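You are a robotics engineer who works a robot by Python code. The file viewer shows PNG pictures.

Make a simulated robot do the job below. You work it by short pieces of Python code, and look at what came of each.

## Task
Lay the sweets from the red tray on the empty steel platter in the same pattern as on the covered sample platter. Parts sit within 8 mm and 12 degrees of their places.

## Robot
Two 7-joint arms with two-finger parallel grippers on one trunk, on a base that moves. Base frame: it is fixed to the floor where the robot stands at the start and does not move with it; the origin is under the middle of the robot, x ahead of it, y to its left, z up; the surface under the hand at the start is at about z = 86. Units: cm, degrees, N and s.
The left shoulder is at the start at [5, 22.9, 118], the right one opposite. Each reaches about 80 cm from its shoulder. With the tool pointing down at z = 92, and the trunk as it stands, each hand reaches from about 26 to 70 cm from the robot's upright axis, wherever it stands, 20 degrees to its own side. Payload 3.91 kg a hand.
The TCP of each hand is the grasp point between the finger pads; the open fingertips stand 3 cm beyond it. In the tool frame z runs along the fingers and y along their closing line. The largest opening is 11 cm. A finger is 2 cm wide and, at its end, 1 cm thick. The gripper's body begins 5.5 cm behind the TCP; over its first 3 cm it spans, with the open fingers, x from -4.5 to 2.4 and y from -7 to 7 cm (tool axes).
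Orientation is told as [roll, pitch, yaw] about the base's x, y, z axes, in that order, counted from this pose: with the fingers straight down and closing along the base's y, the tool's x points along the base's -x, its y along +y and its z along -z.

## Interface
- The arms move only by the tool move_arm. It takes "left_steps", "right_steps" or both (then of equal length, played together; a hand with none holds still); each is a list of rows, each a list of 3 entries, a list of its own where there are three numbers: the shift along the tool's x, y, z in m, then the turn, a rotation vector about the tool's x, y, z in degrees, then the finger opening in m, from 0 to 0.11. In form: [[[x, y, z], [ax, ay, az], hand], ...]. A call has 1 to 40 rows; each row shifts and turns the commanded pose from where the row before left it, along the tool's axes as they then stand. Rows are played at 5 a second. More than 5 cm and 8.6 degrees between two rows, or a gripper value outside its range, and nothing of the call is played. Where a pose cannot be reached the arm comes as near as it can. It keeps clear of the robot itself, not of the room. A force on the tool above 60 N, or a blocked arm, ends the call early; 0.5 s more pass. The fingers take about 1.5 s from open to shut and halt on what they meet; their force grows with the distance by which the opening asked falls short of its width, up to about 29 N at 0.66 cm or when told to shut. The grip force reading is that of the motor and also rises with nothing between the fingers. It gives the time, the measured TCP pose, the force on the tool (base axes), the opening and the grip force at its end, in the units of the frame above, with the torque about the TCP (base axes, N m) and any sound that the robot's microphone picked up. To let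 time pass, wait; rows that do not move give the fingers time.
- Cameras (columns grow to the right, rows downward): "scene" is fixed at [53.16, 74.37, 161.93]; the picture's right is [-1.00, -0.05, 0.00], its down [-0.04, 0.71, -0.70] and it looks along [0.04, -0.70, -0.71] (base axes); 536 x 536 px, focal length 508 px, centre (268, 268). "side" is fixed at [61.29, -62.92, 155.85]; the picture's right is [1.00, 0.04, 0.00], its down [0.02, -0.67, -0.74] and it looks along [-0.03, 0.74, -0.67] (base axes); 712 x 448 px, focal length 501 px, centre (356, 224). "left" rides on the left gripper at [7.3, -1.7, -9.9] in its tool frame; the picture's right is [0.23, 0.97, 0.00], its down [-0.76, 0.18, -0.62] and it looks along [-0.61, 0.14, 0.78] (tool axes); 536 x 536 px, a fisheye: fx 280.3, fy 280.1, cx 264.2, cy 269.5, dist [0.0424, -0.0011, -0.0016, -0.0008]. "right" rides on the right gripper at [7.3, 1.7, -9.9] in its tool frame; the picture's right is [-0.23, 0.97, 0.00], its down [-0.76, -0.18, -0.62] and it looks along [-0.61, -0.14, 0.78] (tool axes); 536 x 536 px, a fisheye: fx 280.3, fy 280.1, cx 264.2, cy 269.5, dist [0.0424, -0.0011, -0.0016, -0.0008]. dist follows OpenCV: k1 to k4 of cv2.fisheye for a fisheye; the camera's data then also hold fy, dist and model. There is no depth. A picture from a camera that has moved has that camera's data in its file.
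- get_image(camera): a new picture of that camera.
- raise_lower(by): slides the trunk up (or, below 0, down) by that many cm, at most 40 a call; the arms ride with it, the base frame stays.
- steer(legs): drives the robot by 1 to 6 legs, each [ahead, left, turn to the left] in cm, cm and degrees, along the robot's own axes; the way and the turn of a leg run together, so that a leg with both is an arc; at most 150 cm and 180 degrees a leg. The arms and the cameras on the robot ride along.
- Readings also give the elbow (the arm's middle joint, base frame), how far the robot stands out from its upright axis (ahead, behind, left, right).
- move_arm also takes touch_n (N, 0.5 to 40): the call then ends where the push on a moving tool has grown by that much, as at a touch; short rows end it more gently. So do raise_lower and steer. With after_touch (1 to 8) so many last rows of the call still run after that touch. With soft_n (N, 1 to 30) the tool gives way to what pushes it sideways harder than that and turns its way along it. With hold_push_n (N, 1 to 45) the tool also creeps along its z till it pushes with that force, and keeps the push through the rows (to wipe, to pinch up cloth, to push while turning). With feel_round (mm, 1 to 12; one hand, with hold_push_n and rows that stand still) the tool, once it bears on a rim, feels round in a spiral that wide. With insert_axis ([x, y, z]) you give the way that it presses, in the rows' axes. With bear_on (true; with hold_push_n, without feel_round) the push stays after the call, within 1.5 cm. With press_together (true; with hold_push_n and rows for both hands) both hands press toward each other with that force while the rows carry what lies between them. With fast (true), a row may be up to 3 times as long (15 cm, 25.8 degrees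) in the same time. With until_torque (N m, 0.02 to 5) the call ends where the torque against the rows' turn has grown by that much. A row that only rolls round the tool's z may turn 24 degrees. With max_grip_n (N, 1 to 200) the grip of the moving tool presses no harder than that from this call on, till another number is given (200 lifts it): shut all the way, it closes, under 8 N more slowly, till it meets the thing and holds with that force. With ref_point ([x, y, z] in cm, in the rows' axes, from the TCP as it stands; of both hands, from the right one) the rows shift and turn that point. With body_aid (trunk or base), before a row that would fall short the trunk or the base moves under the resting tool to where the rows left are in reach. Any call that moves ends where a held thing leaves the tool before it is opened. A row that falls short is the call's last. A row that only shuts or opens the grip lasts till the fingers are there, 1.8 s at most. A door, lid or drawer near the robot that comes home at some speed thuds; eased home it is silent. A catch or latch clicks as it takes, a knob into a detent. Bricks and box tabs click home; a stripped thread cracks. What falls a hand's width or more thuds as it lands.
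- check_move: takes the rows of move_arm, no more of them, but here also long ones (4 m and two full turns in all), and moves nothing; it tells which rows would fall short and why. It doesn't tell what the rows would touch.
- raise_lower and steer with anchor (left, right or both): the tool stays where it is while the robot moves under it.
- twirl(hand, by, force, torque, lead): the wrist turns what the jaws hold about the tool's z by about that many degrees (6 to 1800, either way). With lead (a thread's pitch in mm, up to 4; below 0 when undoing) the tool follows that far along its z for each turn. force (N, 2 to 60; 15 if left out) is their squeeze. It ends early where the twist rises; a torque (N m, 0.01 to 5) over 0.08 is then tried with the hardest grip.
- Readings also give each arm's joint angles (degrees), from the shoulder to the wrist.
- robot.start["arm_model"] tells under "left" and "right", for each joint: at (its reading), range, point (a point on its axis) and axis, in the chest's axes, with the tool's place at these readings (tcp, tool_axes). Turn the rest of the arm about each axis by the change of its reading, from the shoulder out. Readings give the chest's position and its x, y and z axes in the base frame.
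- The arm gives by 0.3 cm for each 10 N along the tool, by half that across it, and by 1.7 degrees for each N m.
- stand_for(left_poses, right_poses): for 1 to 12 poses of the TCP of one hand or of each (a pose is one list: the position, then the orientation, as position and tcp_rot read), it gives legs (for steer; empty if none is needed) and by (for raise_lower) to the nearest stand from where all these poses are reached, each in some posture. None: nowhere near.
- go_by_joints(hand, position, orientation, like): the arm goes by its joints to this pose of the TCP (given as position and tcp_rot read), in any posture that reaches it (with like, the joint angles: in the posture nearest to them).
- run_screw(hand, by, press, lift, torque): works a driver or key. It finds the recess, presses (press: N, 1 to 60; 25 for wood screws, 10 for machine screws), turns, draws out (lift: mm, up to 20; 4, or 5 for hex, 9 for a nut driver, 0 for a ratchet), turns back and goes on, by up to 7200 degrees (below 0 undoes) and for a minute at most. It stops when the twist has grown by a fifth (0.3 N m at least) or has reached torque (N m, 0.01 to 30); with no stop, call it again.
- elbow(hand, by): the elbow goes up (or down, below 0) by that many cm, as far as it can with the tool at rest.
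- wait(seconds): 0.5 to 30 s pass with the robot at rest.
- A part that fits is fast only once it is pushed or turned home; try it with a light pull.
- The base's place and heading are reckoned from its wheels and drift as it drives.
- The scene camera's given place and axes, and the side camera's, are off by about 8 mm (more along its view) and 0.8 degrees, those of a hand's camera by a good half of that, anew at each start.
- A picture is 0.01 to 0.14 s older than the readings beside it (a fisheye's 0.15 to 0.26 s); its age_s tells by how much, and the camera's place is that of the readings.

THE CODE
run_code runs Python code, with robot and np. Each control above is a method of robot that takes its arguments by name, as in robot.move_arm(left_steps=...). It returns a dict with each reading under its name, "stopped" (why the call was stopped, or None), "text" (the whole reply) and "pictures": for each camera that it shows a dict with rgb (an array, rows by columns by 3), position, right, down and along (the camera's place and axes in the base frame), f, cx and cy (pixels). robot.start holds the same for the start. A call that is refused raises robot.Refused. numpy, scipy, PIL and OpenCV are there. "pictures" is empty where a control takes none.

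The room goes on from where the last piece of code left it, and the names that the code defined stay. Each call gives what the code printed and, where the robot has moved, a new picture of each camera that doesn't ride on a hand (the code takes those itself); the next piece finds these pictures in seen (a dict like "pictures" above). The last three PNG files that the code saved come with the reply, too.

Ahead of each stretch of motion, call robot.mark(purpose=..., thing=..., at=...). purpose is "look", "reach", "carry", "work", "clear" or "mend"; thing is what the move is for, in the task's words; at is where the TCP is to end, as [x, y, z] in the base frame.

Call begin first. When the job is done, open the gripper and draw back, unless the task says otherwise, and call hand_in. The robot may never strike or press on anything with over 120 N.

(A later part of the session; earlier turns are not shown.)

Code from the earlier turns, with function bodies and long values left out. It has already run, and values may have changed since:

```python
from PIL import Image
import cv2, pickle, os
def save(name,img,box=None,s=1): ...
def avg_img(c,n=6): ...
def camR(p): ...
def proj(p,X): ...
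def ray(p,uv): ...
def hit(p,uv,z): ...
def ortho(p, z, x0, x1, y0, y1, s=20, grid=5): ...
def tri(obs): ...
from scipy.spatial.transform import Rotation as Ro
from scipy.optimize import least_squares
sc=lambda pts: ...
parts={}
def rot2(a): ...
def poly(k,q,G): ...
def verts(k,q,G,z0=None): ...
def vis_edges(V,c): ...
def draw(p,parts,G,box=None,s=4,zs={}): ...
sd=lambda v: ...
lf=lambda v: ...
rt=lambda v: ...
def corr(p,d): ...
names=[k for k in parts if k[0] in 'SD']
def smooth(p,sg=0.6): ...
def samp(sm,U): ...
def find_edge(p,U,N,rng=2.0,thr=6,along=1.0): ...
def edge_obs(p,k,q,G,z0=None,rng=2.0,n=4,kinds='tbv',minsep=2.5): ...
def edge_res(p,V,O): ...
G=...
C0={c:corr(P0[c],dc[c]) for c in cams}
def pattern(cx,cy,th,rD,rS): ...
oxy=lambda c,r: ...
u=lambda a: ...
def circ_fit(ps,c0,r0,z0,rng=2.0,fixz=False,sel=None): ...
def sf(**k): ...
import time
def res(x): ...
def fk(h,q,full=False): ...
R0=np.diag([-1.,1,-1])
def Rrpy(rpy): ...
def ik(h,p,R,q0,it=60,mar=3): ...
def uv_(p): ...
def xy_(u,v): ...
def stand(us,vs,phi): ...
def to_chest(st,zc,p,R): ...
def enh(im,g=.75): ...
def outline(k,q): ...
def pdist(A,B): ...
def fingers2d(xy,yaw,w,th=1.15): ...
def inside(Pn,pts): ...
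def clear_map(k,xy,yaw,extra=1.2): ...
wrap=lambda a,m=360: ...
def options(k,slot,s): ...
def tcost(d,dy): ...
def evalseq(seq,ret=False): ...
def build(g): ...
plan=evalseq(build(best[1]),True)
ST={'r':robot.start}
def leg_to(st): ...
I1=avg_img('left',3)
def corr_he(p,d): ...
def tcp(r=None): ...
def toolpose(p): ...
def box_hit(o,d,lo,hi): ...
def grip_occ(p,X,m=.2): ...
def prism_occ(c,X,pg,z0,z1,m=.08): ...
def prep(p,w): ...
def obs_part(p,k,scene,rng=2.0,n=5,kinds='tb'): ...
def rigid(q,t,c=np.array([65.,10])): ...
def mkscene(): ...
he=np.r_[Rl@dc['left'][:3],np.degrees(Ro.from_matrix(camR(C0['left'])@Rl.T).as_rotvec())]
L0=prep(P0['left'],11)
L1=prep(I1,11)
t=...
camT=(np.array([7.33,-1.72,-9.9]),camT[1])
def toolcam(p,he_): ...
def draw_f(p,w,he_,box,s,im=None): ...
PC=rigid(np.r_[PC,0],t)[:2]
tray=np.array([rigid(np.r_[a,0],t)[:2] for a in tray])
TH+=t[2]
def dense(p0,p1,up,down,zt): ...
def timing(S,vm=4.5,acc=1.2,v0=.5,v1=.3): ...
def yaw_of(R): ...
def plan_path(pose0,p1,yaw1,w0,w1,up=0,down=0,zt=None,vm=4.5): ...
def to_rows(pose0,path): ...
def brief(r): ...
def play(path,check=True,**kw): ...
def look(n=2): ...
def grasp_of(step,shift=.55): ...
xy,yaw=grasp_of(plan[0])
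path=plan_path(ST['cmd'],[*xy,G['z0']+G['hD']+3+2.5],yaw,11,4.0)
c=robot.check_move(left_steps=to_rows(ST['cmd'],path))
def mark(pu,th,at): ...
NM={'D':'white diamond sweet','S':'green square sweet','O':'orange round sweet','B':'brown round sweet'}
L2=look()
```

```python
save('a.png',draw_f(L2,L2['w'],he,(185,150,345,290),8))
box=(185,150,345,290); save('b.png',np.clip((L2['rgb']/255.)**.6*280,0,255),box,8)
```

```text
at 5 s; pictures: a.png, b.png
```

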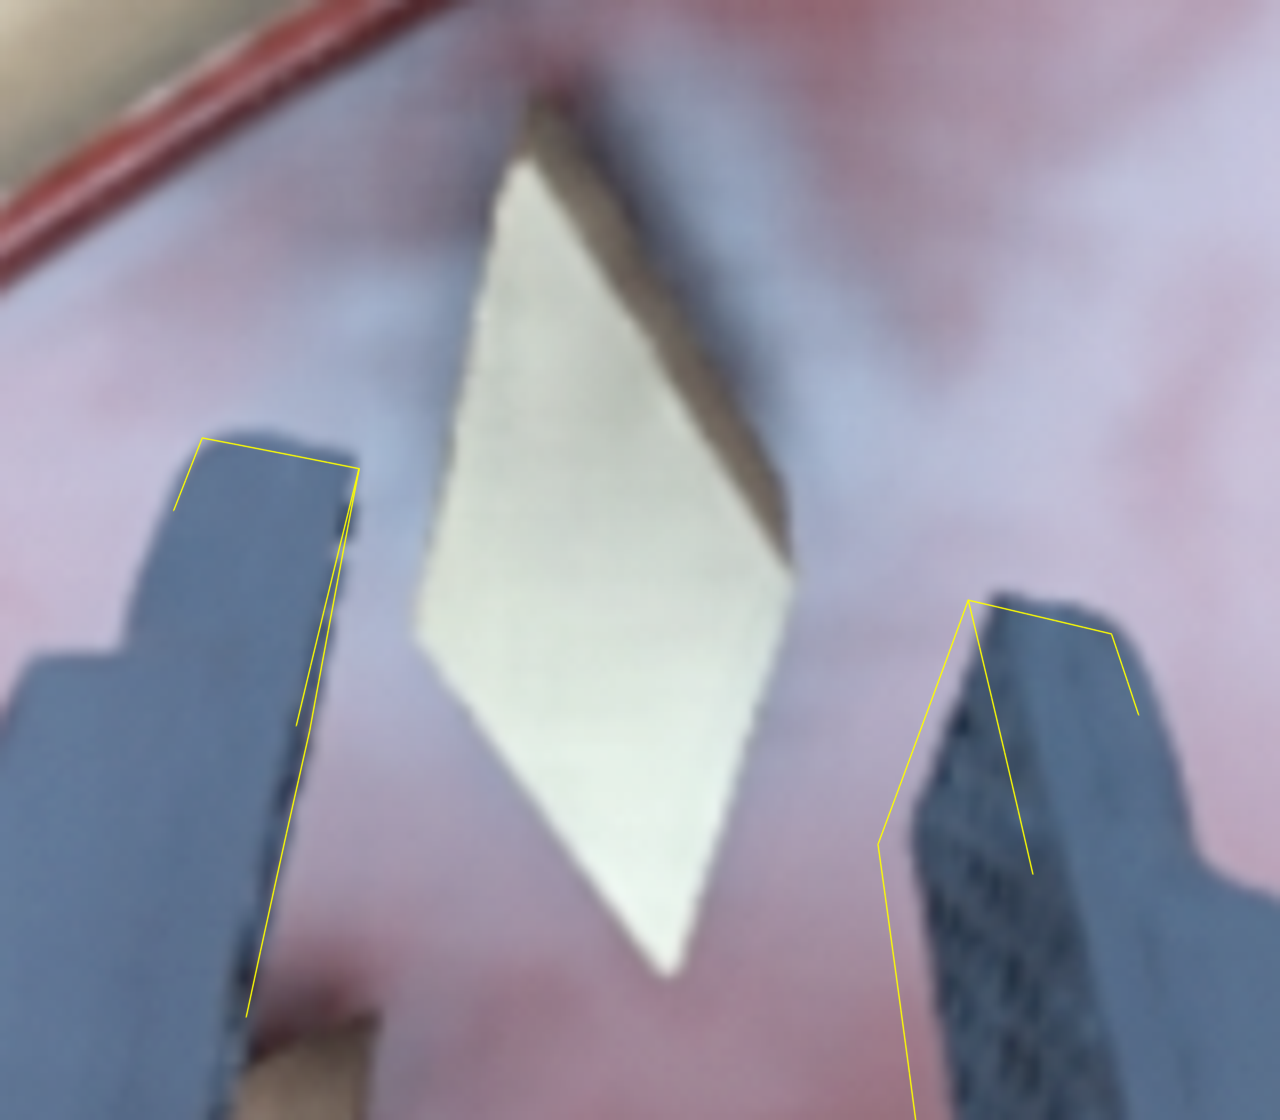

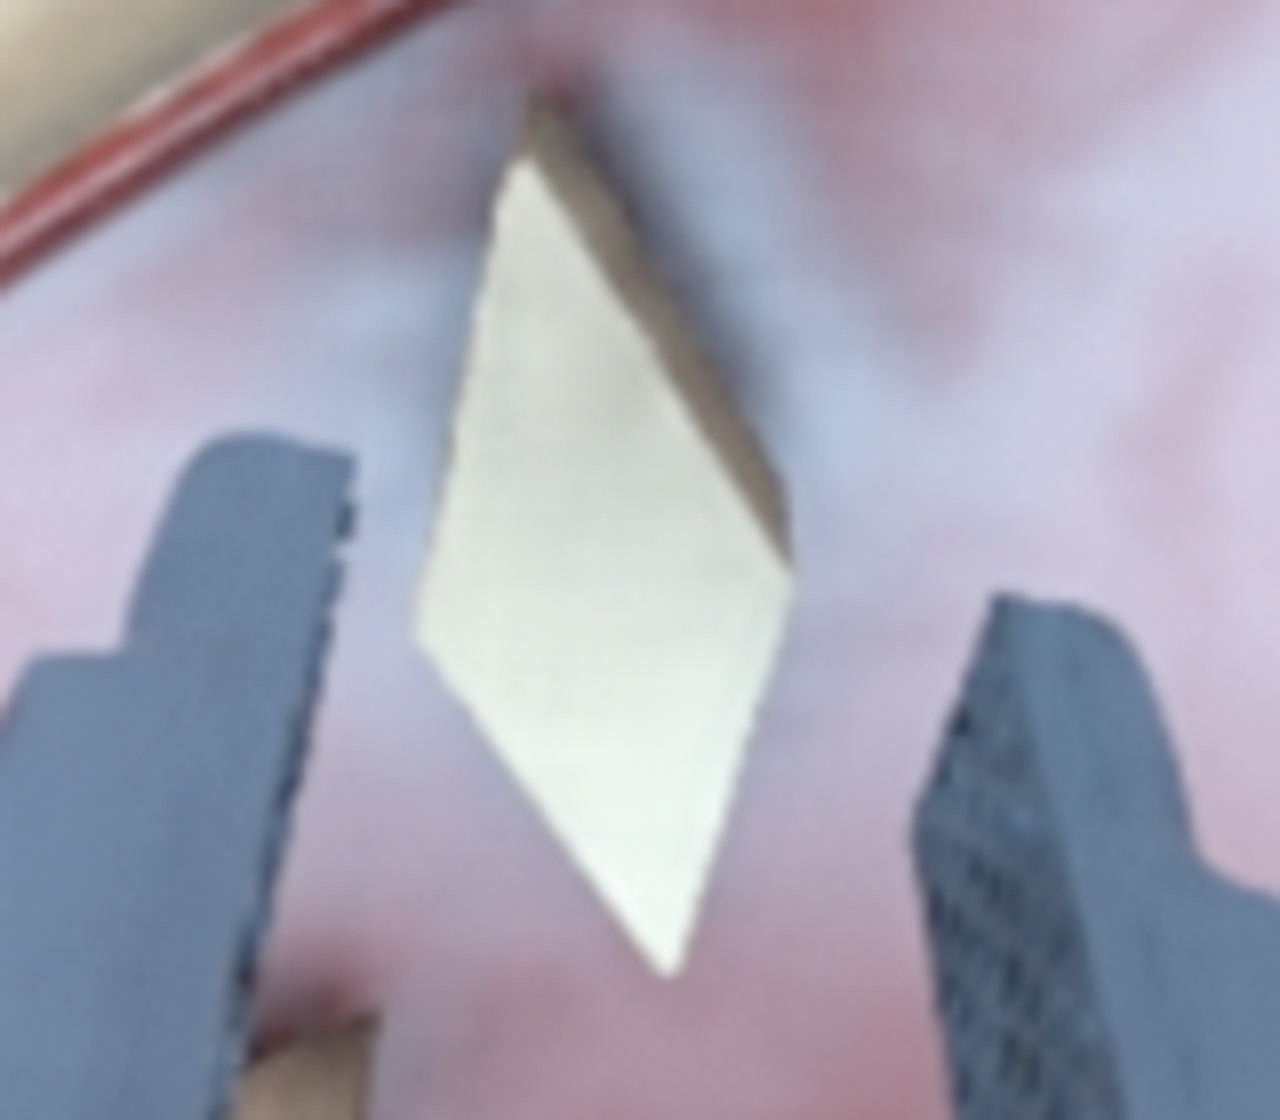

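```python
FO=[(11,-1,1,np.array([490,157])/8+[100,175]-.5),(11,-1,-1,np.array([478,410])/8+[100,175]-.5),(11,1,1,np.array([236,145])/8+[340,220]-.5),(11,1,-1,np.array([126,355])/8+[340,220]-.5),
(4,-1,1,np.array([358,458])/8+[185,150]-.5),(4,1,1,np.array([995,590])/8+[185,150]-.5),(4,1,-1,np.array([910,825])/8+[185,150]-.5)]
def setpose(p,tp,Rt):
    q=dict(p); q['tool']=(tp,Rt); q['position']=tp+Rt@camT[0]; q['right'],q['down'],q['along']=camT[1]@Rt.T; return q
def fuse(p,r):
    a,Ra=toolpose(p); b,Rb=tcp(r); return setpose(p,(a+b)/2,Ro.from_matrix([Ra,Rb]).mean().as_matrix())
L2=fuse(L2,ST['r']); L1=setpose(L1,*L1['tool'])
def look(n=2):
    time.sleep(.3); return fuse(prep(avg_img('left',n),ST['r']['left_grip_width']),ST['r'])
def movecam(p,t):
    q=corr(p,np.r_[rigid(np.r_[p['position'][:2],0],t)[:2]-p['position'][:2],t[3],0,0,t[2]]); return q
def corr_tool(p,d):
    tp,Rt=p['tool']; return setpose(p,tp+d[:3],Ro.from_rotvec(np.radians(d[3:6])).as_matrix()@Rt)
FX={c:movecam(C0[c],t) for c in ('scene','side')}
# views: picture, keys of the instances seen, pose sigma
VIEWS=[dict(p=FX['scene'],keys=list(names),sig=[1]*3+[1]*3,hand=False,d=np.zeros(6)),dict(p=FX['side'],keys=list(names),sig=[1]*3+[1]*3,hand=False,d=np.zeros(6)),
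 dict(p=L0,keys=list(names),sig=[1,1,.06,.1,.1,1],hand=True,d=np.r_[rigid(np.r_[L0['tool'][0][:2],0],t)[:2]-L0['tool'][0][:2],0,0,0,t[2]]),
 dict(p=L1,keys=list(names),sig=[.06]*3+[.1]*3,hand=True,d=np.zeros(6)),dict(p=L2,keys=list(names),sig=[.05]*3+[.08]*3,hand=True,d=np.zeros(6))]
INST={k:parts[k].copy() for k in parts}   # tray instances; platter instances are named with a trailing p
G['zp']=G['z0']-.05; G['dw']=0.; G['fx']=1.0
zof=lambda k,g:(g['zp'] if k.endswith('p') else g['z0'])
def vcam(v,he_,d=None):
    d=v['d'] if d is None else d
    return corr_he(corr_tool(v['p'],d),he_) if v['hand'] else corr(v['p'],d)
from scipy.sparse import lil_matrix
GK=['aS','aD','hS','hD','z0','zp','dw','fx']
def BA(rngs=(2,),views=None,verbose=True,reobs=None):
    global he
    views=views or VIEWS
    for rng in rngs:
        for v in views:
            if 'ob' in v and reobs is not None and not any(v is w for w in reobs): continue
            p=vcam(v,he); scn={k:(INST[k],zof(k,G)) for k in v['keys']}; scn.update(v.get('extra',{}))
            v['ob']={k:o for k in v['keys'] if k[0] in 'SD' for o in [obs_part(p,k,scn,min(rng,1.5) if not v['hand'] else rng)] if len(o)>=4}
        ks=sorted({k for v in views for k in v['ob']}); n0=6+len(GK); nv=n0+6*len(views)
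        x0=np.r_[he,[G[a] for a in GK],np.concatenate([v['d'] for v in views]),np.concatenate([INST[k] for k in ks])]
        for v in views:
            O=np.vstack(list(v['ob'].values())); ki=np.concatenate([[ks.index(k)]*len(o) for k,o in v['ob'].items()]); v['_O']=(O,ki)
        def res(x):
            g=dict(G,**dict(zip(GK,x[6:n0]))); VV=np.array([verts(k,x[nv+3*j:nv+3*j+3],g,zof(k,g)) for j,k in enumerate(ks)])
            q=toolcam(L1,x[:6]); r=[x[:6]/[.3,.3,.3,.35,.35,.35],[g['dw']/.15,(g['fx']-1)/.05,(g['zp']-g['z0']+.05)/.3]]
            r+=[(proj(q,[xx*g['fx'],sg*(w+g['dw'])/2,3])-uv)/.6 for w,sg,xx,uv in FO]
            r.append((x[nv:]-x0[nv:])/np.tile([.5,.5,10],len(ks)))
            for i,v in enumerate(views):
                d=x[n0+6*i:n0+6*i+6]; p=vcam(v,x[:6],d); O,ki=v['_O']; a=VV[ki,O[:,0].astype(int)]; b=VV[ki,O[:,1].astype(int)]
                e=((proj(p,a+O[:,2:3]*(b-a))-O[:,3:5])*O[:,5:7]).sum(1)*O[:,7]/.5
                r+=[d/v['sig'],np.sign(e)*np.sqrt(np.log1p(e*e))]; v['med']=np.median(np.abs(e))*.5
            return np.concatenate(r)
        m=len(res(x0)); S=lil_matrix((m,len(x0)),dtype=int); o=9+2*len(FO); S[:o,:n0]=1
        for j in range(3*len(ks)): S[o+j,nv+j]=1
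        o+=3*len(ks)
        for i,v in enumerate(views):
            O,ki=v['_O']; S[o:o+6+len(O),n0+6*i:n0+6*i+6]=1; S[o+6:o+6+len(O),:n0]=1
            for a in range(3): S[o+6+np.arange(len(O)),nv+3*ki+a]=1
            o+=6+len(O)
        from scipy.optimize._numdiff import approx_derivative, group_columns
        S=S.tocsr(); gr=group_columns(S)
        s=least_squares(res,x0,jac=lambda x:approx_derivative(res,x,method='2-point',abs_step=1e-5,sparsity=(S,gr)).toarray(),max_nfev=15,x_scale='jac',ftol=1e-5); x=s.x; res(x)
        he=x[:6].copy(); G.update(zip(GK,map(float,x[6:n0])))
        for i,v in enumerate(views): v['d']=x[n0+6*i:n0+6*i+6].copy()
        for j,k in enumerate(ks): INST[k]=x[nv+3*j:nv+3*j+3].copy()
    if verbose:
        sd_=np.sqrt(np.diag(np.linalg.inv(s.jac.T@s.jac)))
        print('he',he.round(2),'sd',sd_[:6].round(2)); print({a:(round(G[a],3),round(float(e),3)) for a,e in zip(GK,sd_[6:n0])})
        for v in views[-6:]: print(v['d'].round(2),round(v['med'],2),len(v['_O'][0]))
t0=time.time(); BA((4,2.5,2)); print(time.time()-t0)
for k in names: print(k,(INST[k]-parts[k]).round(2),end='; '); parts[k]=INST[k].copy()
v=VIEWS[-1]; save('a.png',draw_f(L2,L2['w'],he,(0,0,536,380),2.5,draw(vcam(v,he),parts,G,(0,0,536,380),2.5)))
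```

```text
he [ 0.01 -0.11  0.38 -0.    0.18  0.32] sd [0.03 0.03 0.09 0.08 0.11 0.1 ]
{'aS': (3.888, 0.012), 'aD': (3.93, 0.014), 'hS': (1.729, 0.018), 'hD': (1.77, 0.018), 'z0': (86.313, 0.097), 'zp': (86.263, 0.315), 'dw': (0.132, 0.053), 'fx': (0.938, 0.014)}
[ 0.43 -0.98 -0.82 -0.07  0.06 -0.24] 0.12 413
[-0.24  0.65 -0.74  0.03  0.02 -0.18] 0.12 375
[ 0.02 -0.05  0.05  0.06 -0.07  0.45] 0.15 221
[-0.05  0.01  0.    0.06  0.07  0.03] 0.14 329
[ 0.04 -0.   -0.03 -0.07  0.06  0.02] 0.16 173
6.8933916091918945
S1 [-0.3  -0.31 -0.45]; S2 [-0.31 -0.45 -0.28]; S3 [-0.32 -0.52 -0.11]; S4 [-0.14 -0.43 -0.72]; S5 [-0.08 -0.56  0.1 ]; S6 [ 0.02 -0.61 -0.2 ]; S7 [ 0.04 -0.41  0.12]; S8 [ 0.22 -0.52 -0.04]; D1 [-0.19 -0.33 -0.37]; D2 [-0.06 -0.35 -0.33]; D3 [ 0.1  -0.29  0.02]; D4 [ 0.16 -0.37 -0.29]; D5 [ 0.06 -0.51 -0.45]; D6 [ 0.24 -0.63 -0.23]; D7 [-0.17 -0.63 -0.5 ]; D8 [-0.34 -0.63  0.19];
at 5 s; pictures: a.png
```

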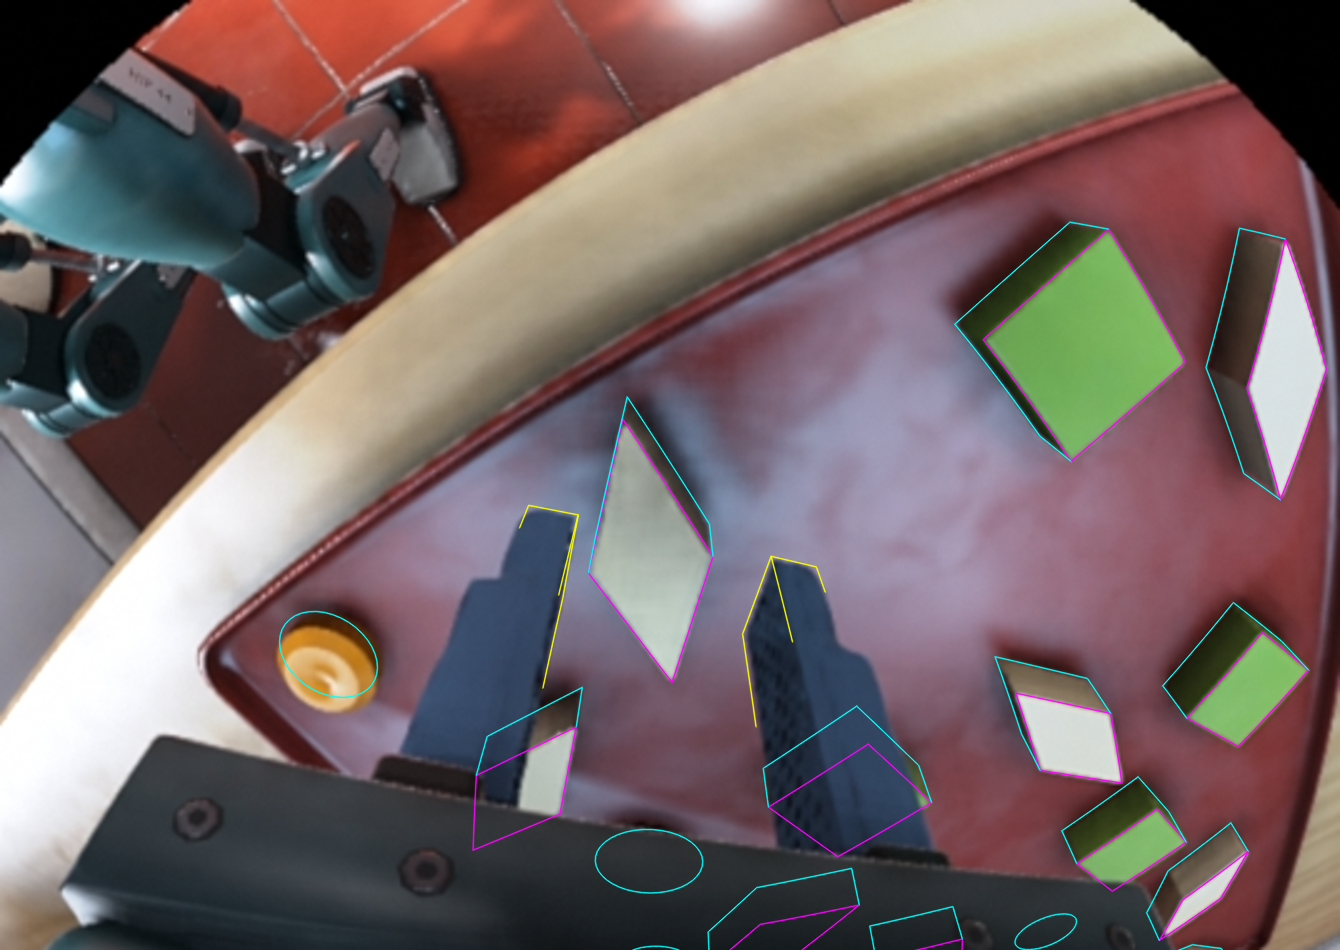

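```python
def anchor(v): ST['cmd']=corr_tool(v['p'],v['d'])['tool']
anchor(VIEWS[-1])
xy,yaw=grasp_of(plan[0]); print(xy,yaw,ST['cmd'][0])
path=plan_path(ST['cmd'],[*xy,G['z0']+3.5],yaw,4.0,4.0,down=2.0,vm=2)
path+=[(*path[-1][:2],4.0),(*path[-1][:2],0.0)]
r=play(path,max_grip_n=10); print(r['text'])
L3=look(); print(L3['tool'][0],ST['cmd'][0])
save('a.png',draw_f(L3,L3['w'],he,(130,120,400,350),5,draw(corr_he(L3,he),parts,G,(130,120,400,350),5)))
```

```text
[48.72647577 22.59580293] -51.21020312032533 [48.63093563 22.9649178  93.11528501]
t 7.1 pos [48.78, 22.59, 89.72] rot [0.3, 0.1, -51.6] F [0.5, -0.2, -0.6] w 2.67 gf 8.3 q [79.6, 103.9, -102.1, 131.2, 76.7, -71.7, 3.0] stop None []
clock: 7.1
left_position: [48.78, 22.59, 89.72]
left_tcp_rot: [0.3, 0.1, -51.6]
left_ft_force: [0.5, -0.2, -0.6]
left_mean force: [-0.23, -0.06, 0.08]
left_torque: [0.01, -0.03, 0.01]
left_grip_width: 2.67
left_finger_force: 8.3
left_joint angles: [79.6, 103.9, -102.1, 131.2, 76.7, -71.7, 3.0]
left_elbow: [30.76, 44.26, 118.28]
right_position: [41.22, -29.24, 115.98]
right_tcp_rot: [0.1, -0.1, -25.5]
right_ft_force: [-0.2, 0.3, 0.0]
right_mean force: [-0.11, -0.31, -0.12]
right_torque: [-0.03, 0.0, -0.05]
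right_grip_width: 11.01
right_finger_force: 0.1
right_joint angles: [103.0, 27.8, -74.6, 100.5, -74.0, 108.5, -103.1]
right_elbow: [22.13, -50.22, 124.79]
left joints allow a turn about the tool's z of: [170.0, -170.0]
trunk travel left (down, up): [-40.0, 10.3]
robot x, y, heading: [7.91, -4.12, -25.8]
stands out: [45.3, 29.5, 59.6, 42.1]
chest position: [8.11, -3.96, 117.88]
chest axes: [[0.9025, -0.4308, 0.0], [0.4308, 0.9025, 0.0], [0.0, 0.0, 1.0]]
[48.71008043 22.61291156 89.84692498] [48.72647577 22.59580293 89.81305009]
at 7 s; pictures: scene, side, a.png
```

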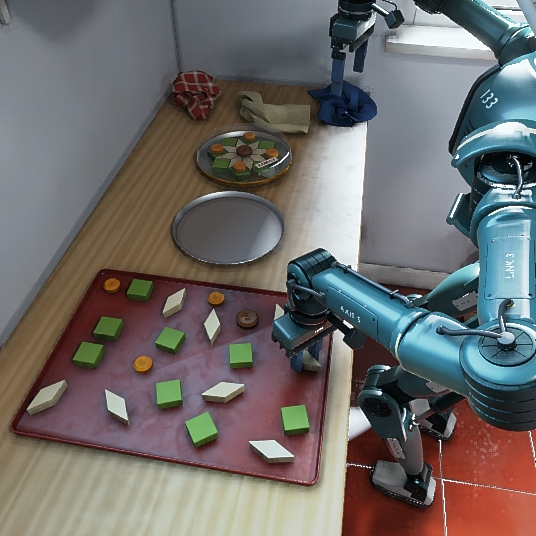

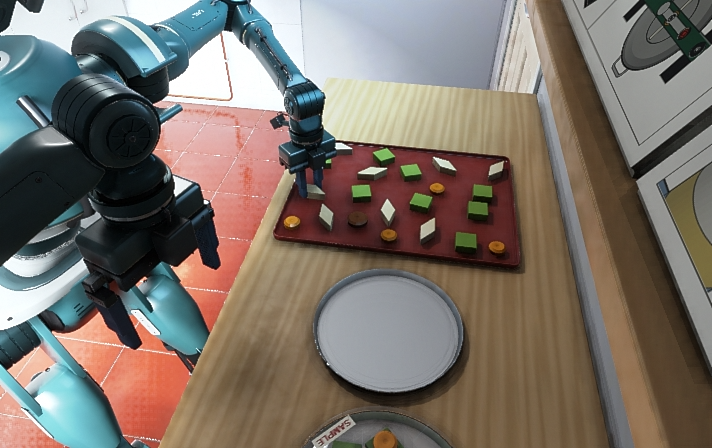

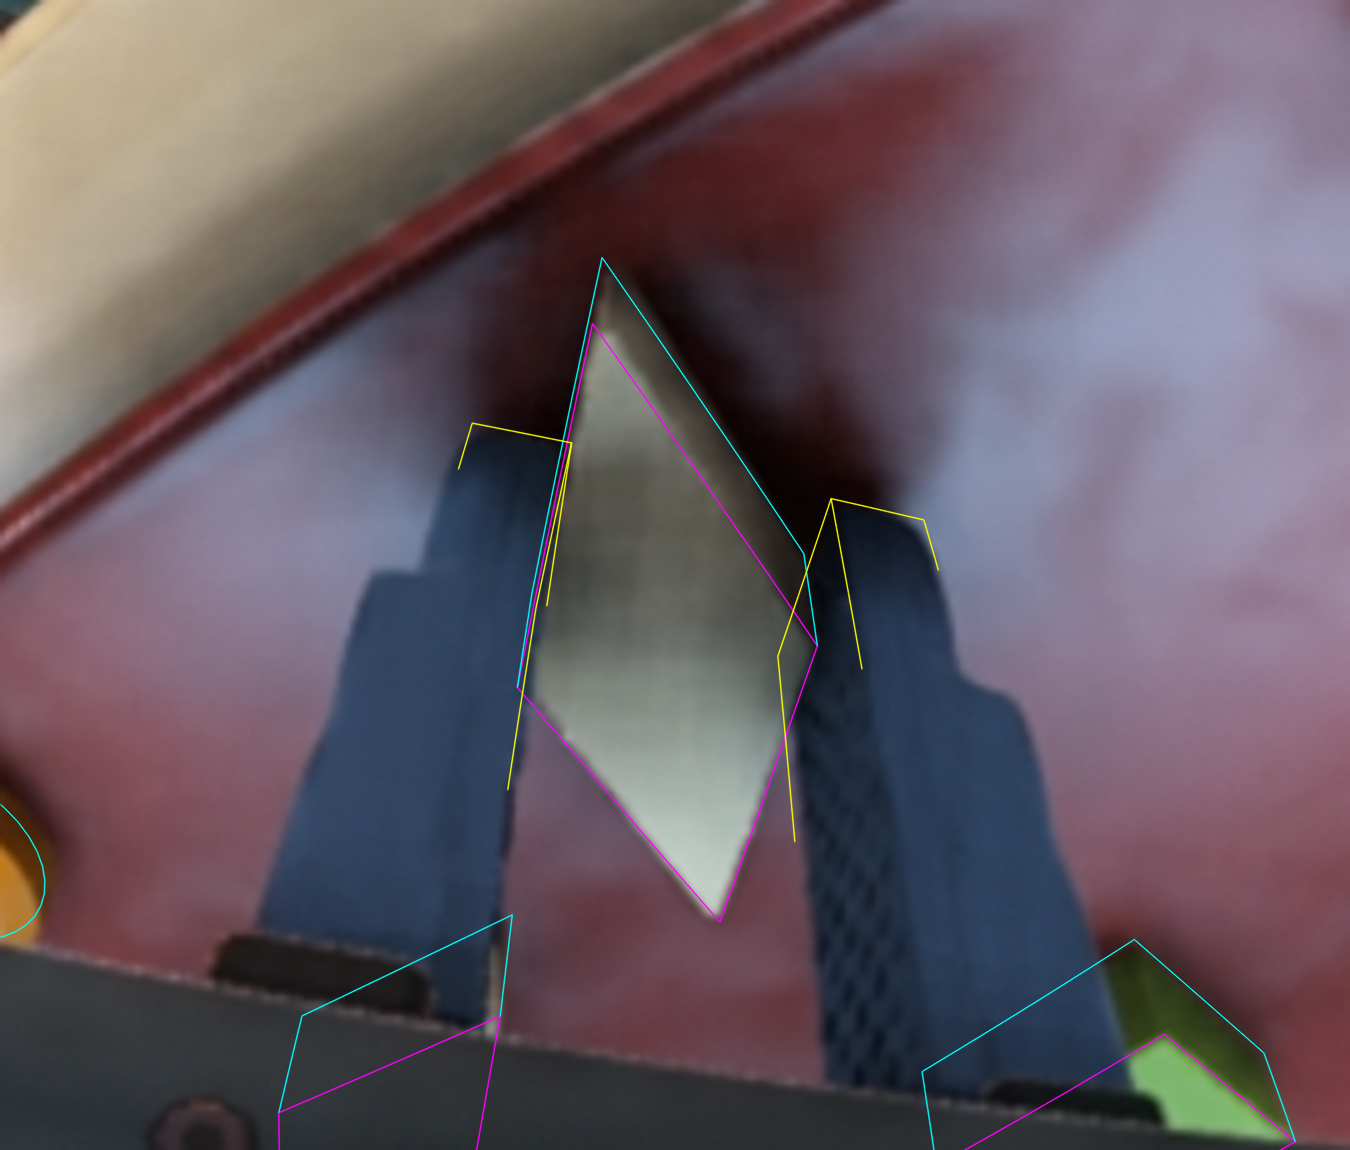

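```python
def addview(p,keys,extra={}):
    v=dict(p=p,keys=list(keys),sig=[.05]*3+[.08]*3,hand=True,d=np.zeros(6),extra=extra); VIEWS.append(v); return v
ontray=list(parts); placed=[]
def heldscene(p,k,ih):
    tp,Rt=p['tool']; y=yaw_of(Rt); return {k+'h':(np.r_[tp[:2]+rot2(y)@ih[:2],y+ih[2]],tp[2]+ih[3])}
ontray.remove('D4')
ih=np.r_[rot2(-yaw)@(parts['D4'][:2]-xy),parts['D4'][2]-yaw,-3.5]; print(ih)
v=addview(L3,ontray,heldscene(L3,'D4',ih)); BA((2.5,2),reobs=[v])
for k in names: parts[k]=INST[k].copy()
selg=lambda p,X,U:(~grip_occ(p,X) if 'tool' in p else np.ones(len(X),bool))&((np.hypot(U[:,0]-264,U[:,1]-269)<295)&(U.min(1)>3)&(U.max(1)<532) if 'tool' in p else True)
pl=circ_fit([vcam(VIEWS[i],he) for i in (0,1,3)],PC+[0,-.1],12.35,87.5,1.5,sel=selg); print(pl)
PC=pl[0][:2].copy(); TH=-6.0; RD=4.0; RS=7.30
def slot_pose(step):
    k,slot=step[:2]
    if k[0]=='D': b=TH+22.5+45*slot; return np.r_[PC+RD*u(b),b]
    if k[0]=='S': b=TH+45*slot; return np.r_[PC+RS*u(b),b+45]
def tcp_for(step,ih,tq):
    m=180 if step[0][0]=='D' else 90
    y=step[4]+wrap(tq[2]-ih[2]-step[4],m); return tq[:2]-rot2(y)@ih[:2],y
anchor(v)
xy,yaw=tcp_for(plan[0],ih,slot_pose(plan[0])); print(xy,yaw,(xy-PC))
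zh=G['z0']+G['hD']+1.0-ih[3]
path=plan_path(ST['cmd'],[*xy,zh],yaw,0,0,up=2.0,down=0,zt=zh+3)
print(len(path))
mark('carry',NM['D'],[*xy,G['zp']-ih[3]])
r=play(path); L4=look(); print(L4['tool'][0],ST['cmd'][0])
save('a.png',L4['rgb'],(0,0,536,380),2.5)
```

```text
[ 5.5000000e-01  6.5041084e-16  2.2500000e+01 -3.5000000e+00]
he [ 0.02 -0.1   0.39 -0.06  0.22  0.33] sd [0.03 0.03 0.09 0.07 0.1  0.1 ]
{'aS': (3.883, 0.011), 'aD': (3.924, 0.013), 'hS': (1.717, 0.015), 'hD': (1.758, 0.015), 'z0': (86.339, 0.088), 'zp': (86.289, 0.313), 'dw': (0.127, 0.052), 'fx': (0.937, 0.014)}
[ 0.42 -0.94 -0.97 -0.14  0.05 -0.27] 0.12 413
[-0.25  0.73 -0.86  0.07  0.05 -0.18] 0.12 375
[ 0.02 -0.01  0.06  0.08 -0.08  0.43] 0.15 221
[-0.06  0.03  0.01  0.09  0.07  0.05] 0.14 329
[ 0.01  0.01 -0.02 -0.06  0.03  0.02] 0.14 173
[ 0.03 -0.03 -0.03 -0.03  0.06 -0.01] 0.15 137
(array([ 65.44791001, -12.32664052,  12.31347564,  87.51847645]), np.float64(0.18491937533174235), 326)
[ 61.06564403 -13.40521124] -6.000000000000028 [-4.38226598 -1.07857072]
14
t 10.4 pos [61.29, -13.46, 92.67] rot [-0.3, 0.1, -5.9] F [0.4, -0.2, -0.3] w 2.67 gf 8.7 q [84.0, 30.7, -92.7, 83.3, 85.7, -83.5, 72.5] stop None []
[ 61.26417108 -13.40690746  92.74912324] [ 61.06564403 -13.40521124  92.59660302]
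at 10 s; pictures: scene, side, a.png
```

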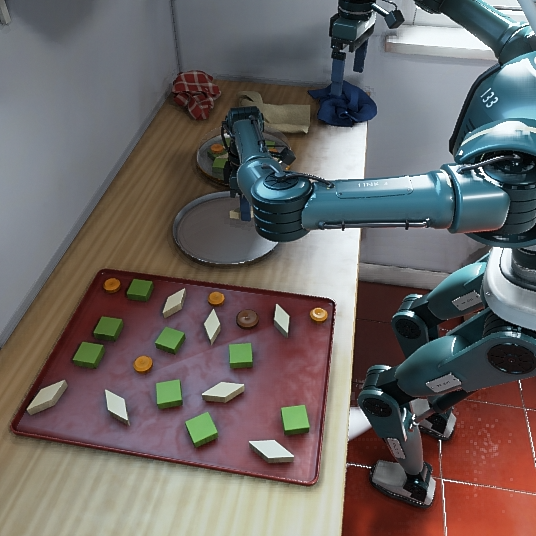

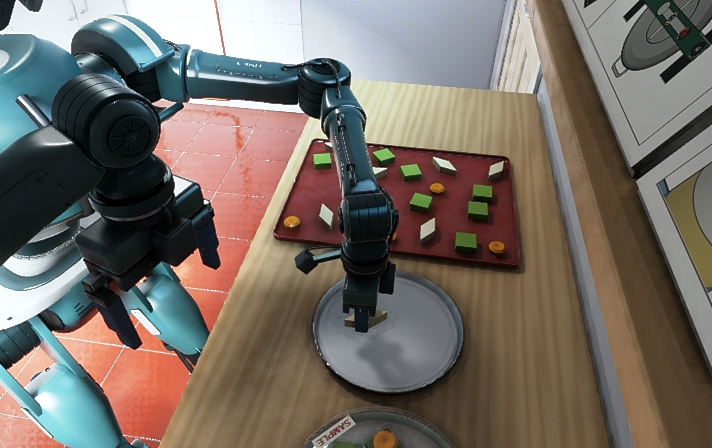

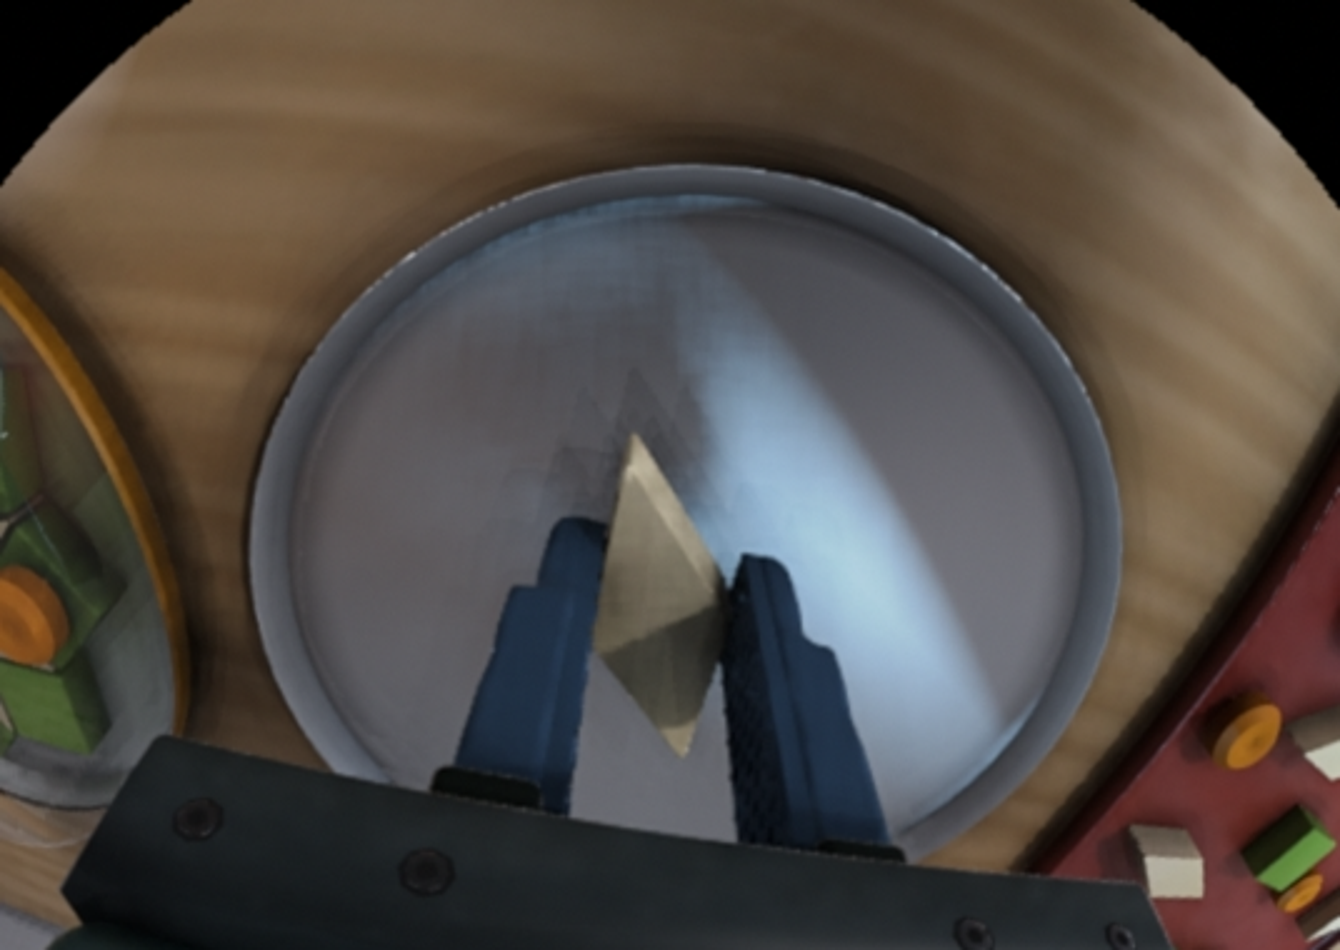

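```python
def fit_inhand(p,k,ih,rngs=(4,2.5,2),sz=.08):
    q=corr_he(setpose(p,np.zeros(3),R0),he); x=ih.copy()
    for rng in rngs:
        O=obs_part(q,k,{k:(x[:3],x[3])},rng,n=9)
        s=least_squares(lambda x:np.r_[edge_res(q,verts(k,x[:3],G,x[3]),O)/.5,(x-ih)/[.15,.05,1.,sz]],x,loss='cauchy'); x=s.x
    return x,np.median(np.abs(s.fun))*.5,len(O)
def show_inhand(p,k,ih,box=(170,140,360,330),s=5):
    q=corr_he(setpose(p,np.zeros(3),R0),he); q['rgb']=enh(q['rgb']); return draw(q,{k:ih[:3]},G,box,s,{k:ih[3]})
f=fit_inhand(L4,'D4',ih,sz=.3); print(f,fit_inhand(L3,'D4',ih,sz=.3))
c4=corr_he(L4,he)
print(circ_fit([c4],PC,12.3,87.52,3,fixz=True,sel=selg))
pl=circ_fit([c4,vcam(VIEWS[3],he),vcam(VIEWS[0],he),vcam(VIEWS[1],he)],PC,12.3,87.52,2.5,sel=selg); print(pl)
im=draw(dict(c4,rgb=enh(c4['rgb'])),{k:parts[k] for k in ontray},G,(0,0,536,380),2.5)
A=np.linspace(0,2*np.pi,90); x=pl[0]
for a in (proj(c4,np.c_[x[0]+x[2]*np.cos(A),x[1]+x[2]*np.sin(A),np.full(90,x[3])])+.5)*2.5: cv2.circle(im,(int(a[0]),int(a[1])),1,(255,255,0),-1)
save('a.png',im); save('b.png',show_inhand(L4,'D4',f[0]))
```

```text
(array([ 5.92419077e-01, -1.07428417e-03,  2.25478813e+01, -3.63367545e+00]), np.float64(0.2193424602218781), 31) (array([ 0.59097623,  0.0270078 , 21.63487352, -3.59240909]), np.float64(0.1495075751770547), 32)
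(array([ 65.40289254, -12.21899449,  12.27734709,  87.52      ]), np.float64(0.12216961492727044), 82)
(array([ 65.44304009, -12.25065073,  12.3106763 ,  87.50389171]), np.float64(0.2656067553008372), 407)
at 10 s; pictures: a.png, b.png
```

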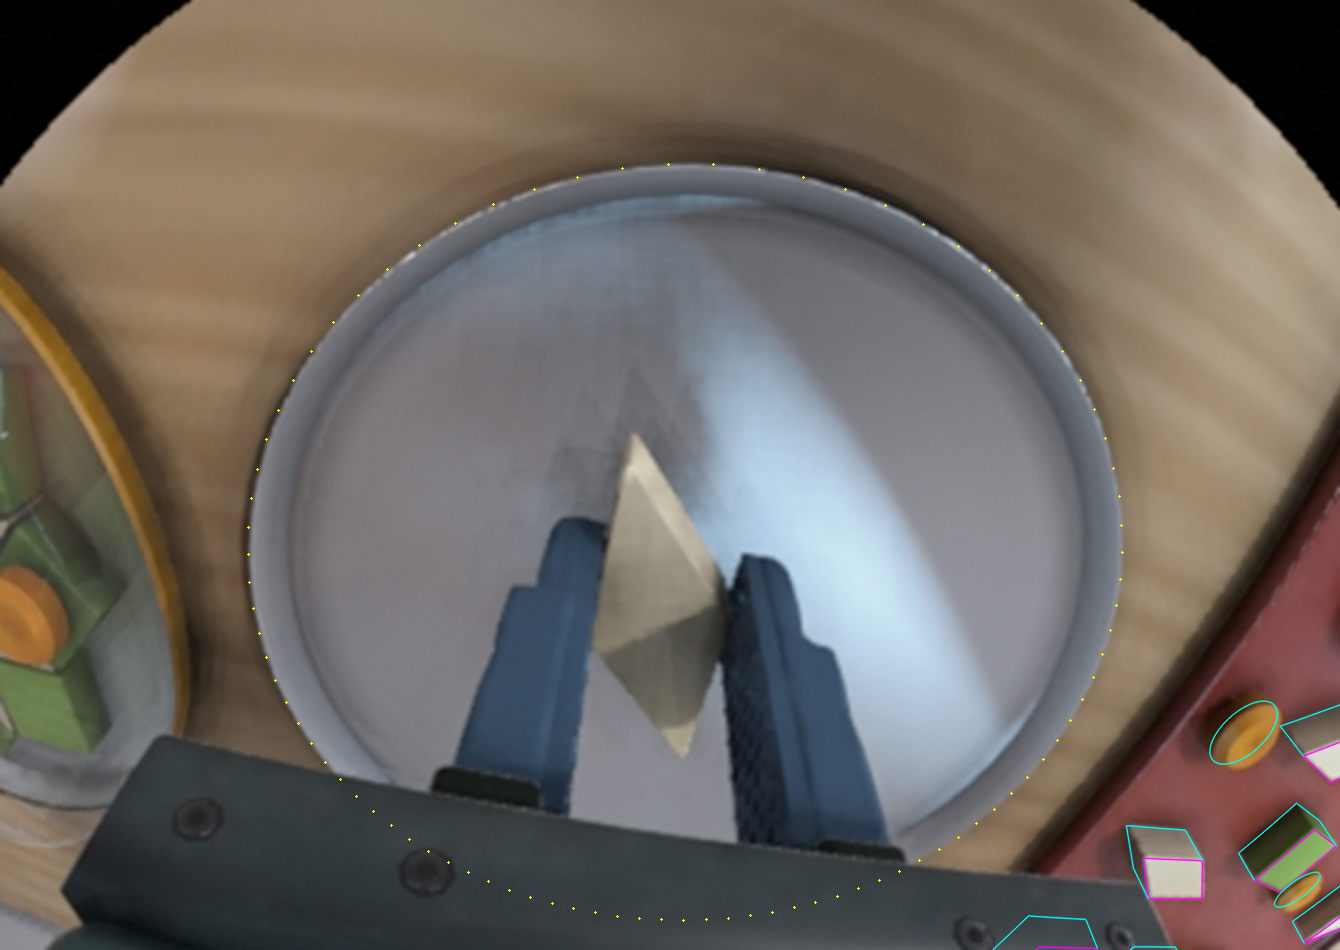

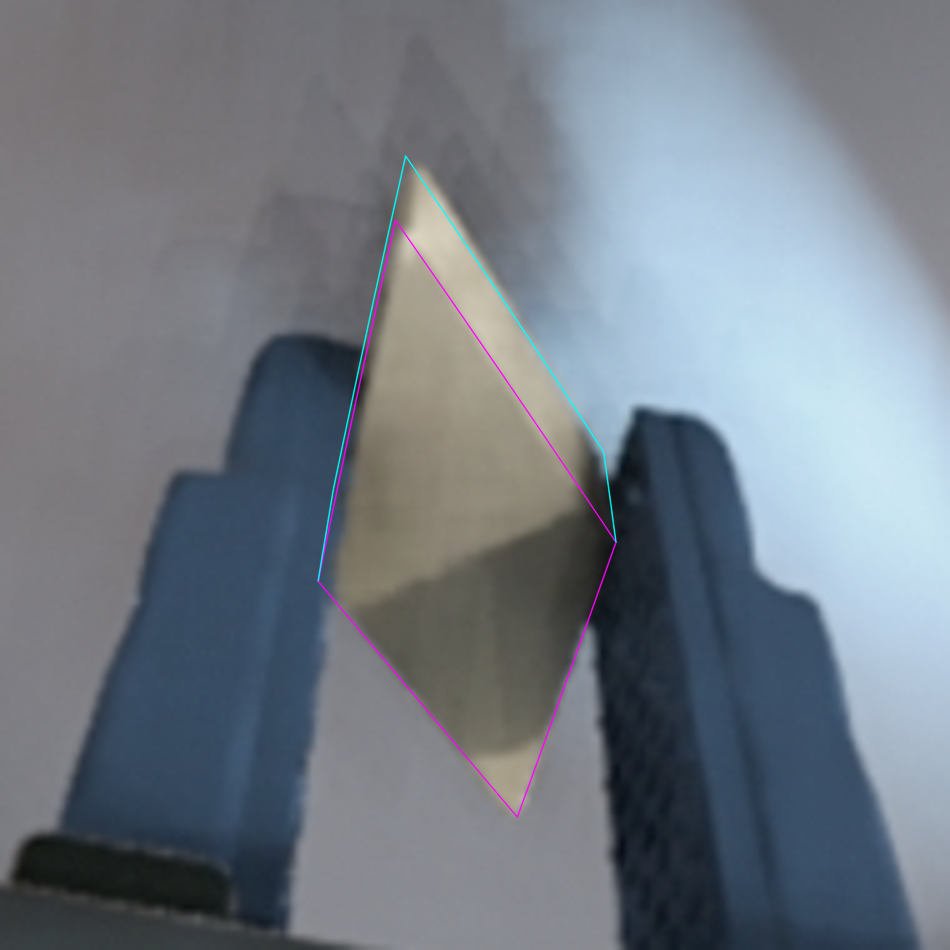

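```python
PC=np.array([65.42,-12.24]); ih[0]=.57
ST['cmd']=L4['tool']
xy,yaw=tcp_for(plan[0],ih,slot_pose(plan[0])); zt_=G['z0']-ih[3]
path=plan_path(ST['cmd'],[*xy,zt_+.4],yaw,0,0,down=1.0,vm=1.0)
path+=[(np.r_[xy,zt_+.4-.1*i],path[-1][1],0) for i in range(1,9)]
r=play(path,touch_n=2); print(r['text'][:600])
L5=look(); print(L5['tool'][0],xy,zt_)
```

```text
t 13.5 pos [60.82, -13.26, 89.77] rot [-0.3, -0.2, -6.0] F [0.1, 0.6, -0.1] w 2.67 gf 8.4 q [81.6, 30.7, -94.7, 83.4, 83.7, -79.9, 73.0] stop stopped in row 11 (left hand): the force on the tool changed by as much as was asked; the commanded pose now lies on the row's line, as far along as the tool got []
clock: 13.5
left_position: [60.82, -13.26, 89.77]
left_tcp_rot: [-0.3, -0.2, -6.0]
left_ft_force: [0.1, 0.6, -0.1]
left_torque: [0.01, -0.02, 0.01]
left_grip_width: 2.67
left_finger_force: 8.4
left_joint angles: [81.6, 30.7, -94.7, 83.4, 83.7, -79.9, 73.0]
left_elbow: [53.41, 15.62, 113.89]
right_position: [41.22, -29.24, 115.98]
right_tcp_rot: [0.1, -0.1, -25.5]
right_ft_force: [-0.4, 0.4, -0.1]
right_torque: [-0.01, -0.01, 0.01]
right_grip_width: 11.01
right_finger_force: 0.0
right_joint angles: [102.7, 27.9, -74.7, 100.8, -74.2, 108.2, -103.0]
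right_elbow: [22.17, -50.0, 124.94]
left joints
[ 60.85515863 -13.21833105  89.78044758] [ 61.01784358 -13.31648015] 89.83877901750405
at 14 s; pictures: scene, side
```

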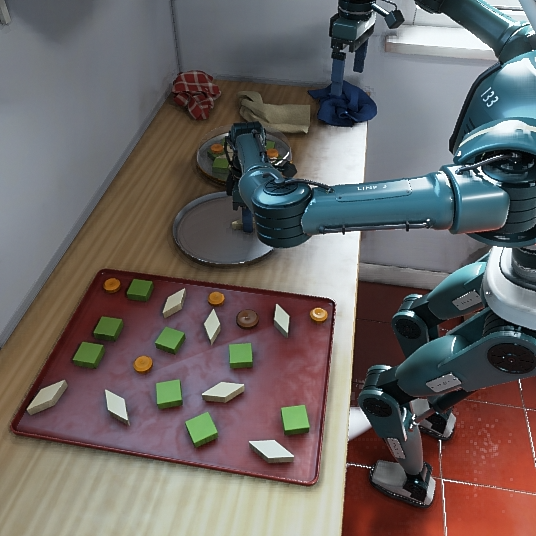

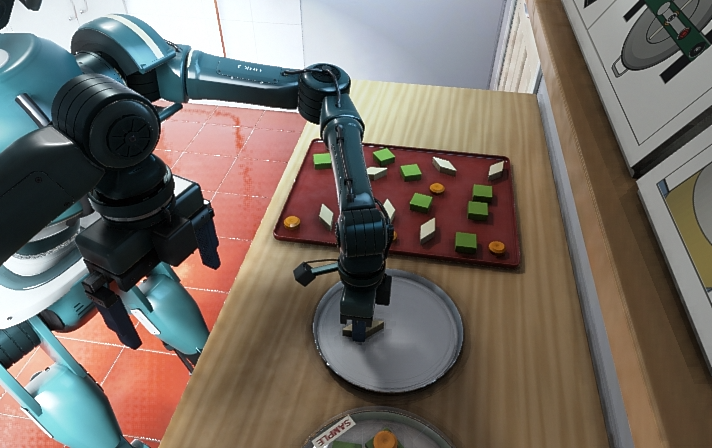

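```python
def blend(p,a=.3):
    c,Rc=ST['cmd']; m,Rm=p['tool']; ST['cmd']=(c+a*(m-c),Rc@Ro.from_rotvec(a*Ro.from_matrix(Rc.T@Rm).as_rotvec()).as_matrix()); return m-c
ST['cmd']=(np.array([60.84,-13.27,89.76]),Rrpy([-.1,-.05,-6]))
r=play([(np.r_[xy,89.8],Rrpy([0,0,yaw]),0)]*2)
def release(k,ih,wopen,lift=2.2):
    p,R=ST['cmd']; y=yaw_of(R); mark('clear',NM[k[0]],p+[0,0,lift])
    path=[(p,R,wopen)]+plan_path((p,R),p+[0,0,lift],y,wopen,wopen,up=lift/2,down=-lift/2+.01,vm=2) if False else [(p,R,wopen)]+[(p+[0,0,s],R,wopen) for s in timing(lift,2)]
    play(path); L=look(); print('meas-cmd',blend(L).round(2))
    INST[k+'p']=np.r_[p[:2]+rot2(y)@ih[:2],y+ih[2]]; placed.append(k+'p'); return L
L6=release('D4',ih,3.4)
v=addview(L6,ontray+placed); BA((3,2),reobs=[v]); print(INST['D4p'],slot_pose(plan[0]))
def allp(): return {**{k:INST[k] for k in ontray},**{k:INST[k] for k in placed}}
def showv(v,box=(0,0,536,380),s=2.5):
    p=vcam(v,he); p['rgb']=enh(p['rgb']); return draw(p,{k:INST[k] for k in v['keys']},G,box,s,{k:zof(k,G) for k in v['keys']})
save('a.png',showv(v))
for k in names: parts[k]=INST[k].copy()
xy,yaw=grasp_of(plan[1]); mark('reach',NM['D'],[*xy,G['z0']+3.5])
path=plan_path(ST['cmd'],[*xy,G['z0']+G['hD']+3+1.2],yaw,3.4,4.0,zt=95.5)
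play(path); L7=look(); print('meas-cmd',blend(L7).round(2))
v=addview(L7,ontray+placed); BA((3,2),reobs=[v]); save('b.png',showv(v))
```

```text
t 14.0 pos [61.09, -13.22, 89.73] rot [0.3, 0.0, -6.0] F [0.0, 0.1, 0.0] w 2.67 gf 8.3 q [81.7, 30.2, -94.8, 82.5, 83.9, -80.4, 72.6] stop None []
t 15.4 pos [61.07, -13.32, 92.05] rot [0.3, 0.0, -6.0] F [0.2, 0.0, -0.1] w 3.44 gf 0.2 q [83.5, 30.6, -93.5, 83.5, 85.1, -82.8, 72.8] stop None []
meas-cmd [0.05 0.02 0.06]
he [ 0.01 -0.09  0.37 -0.08  0.19  0.4 ] sd [0.03 0.02 0.09 0.07 0.09 0.08]
{'aS': (3.871, 0.009), 'aD': (3.913, 0.012), 'hS': (1.713, 0.014), 'hD': (1.75, 0.014), 'z0': (86.456, 0.08), 'zp': (86.417, 0.166), 'dw': (0.136, 0.052), 'fx': (0.937, 0.014)}
[-0.19  1.02 -0.9   0.05  0.05 -0.1 ] 0.12 375
[ 0.06  0.    0.06  0.09 -0.09  0.43] 0.15 221
[-0.03  0.09  0.01  0.11  0.05  0.06] 0.14 329
[ 0.01  0.    0.03 -0.04 -0.    0.02] 0.15 173
[ 0.03 -0.03  0.03 -0.01  0.03 -0.01] 0.15 137
[-0.02 -0.03 -0.1  -0.1   0.04  0.02] 0.21 95
[ 61.58832663 -13.28533711  15.57490868] [ 61.58472106 -13.37606138 196.5       ]
t 18.5 pos [61.67, 29.45, 92.55] rot [-0.1, 0.3, -5.0] F [0.6, 0.0, 0.0] w 4.06 gf 0.1 q [80.7, 94.5, -93.0, 99.7, 88.8, -78.0, 25.7] stop None []
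meas-cmd [0.16 0.09 0.11]
he [ 0.04 -0.09  0.38 -0.06  0.29  0.42] sd [0.02 0.02 0.08 0.06 0.08 0.07]
{'aS': (3.862, 0.008), 'aD': (3.896, 0.01), 'hS': (1.717, 0.013), 'hD': (1.752, 0.013), 'z0': (86.365, 0.075), 'zp': (86.407, 0.164), 'dw': (0.13, 0.048), 'fx': (0.937, 0.014)}
[ 0.06  0.03  0.03  0.08 -0.02  0.43] 0.17 221
[-0.03  0.09 -0.01  0.13  0.08  0.07] 0.15 329
[ 0.01  0.   -0.03 -0.06 -0.01  0.01] 0.15 173
[ 0.03 -0.04 -0.03 -0.03  0.01 -0.02] 0.14 137
[-0.02 -0.05 -0.12 -0.12  0.04  0.02] 0.22 95
[ 0.01  0.03  0.17  0.01 -0.04  0.  ] 0.2 157
at 19 s; pictures: scene, side, a.png, b.png
```

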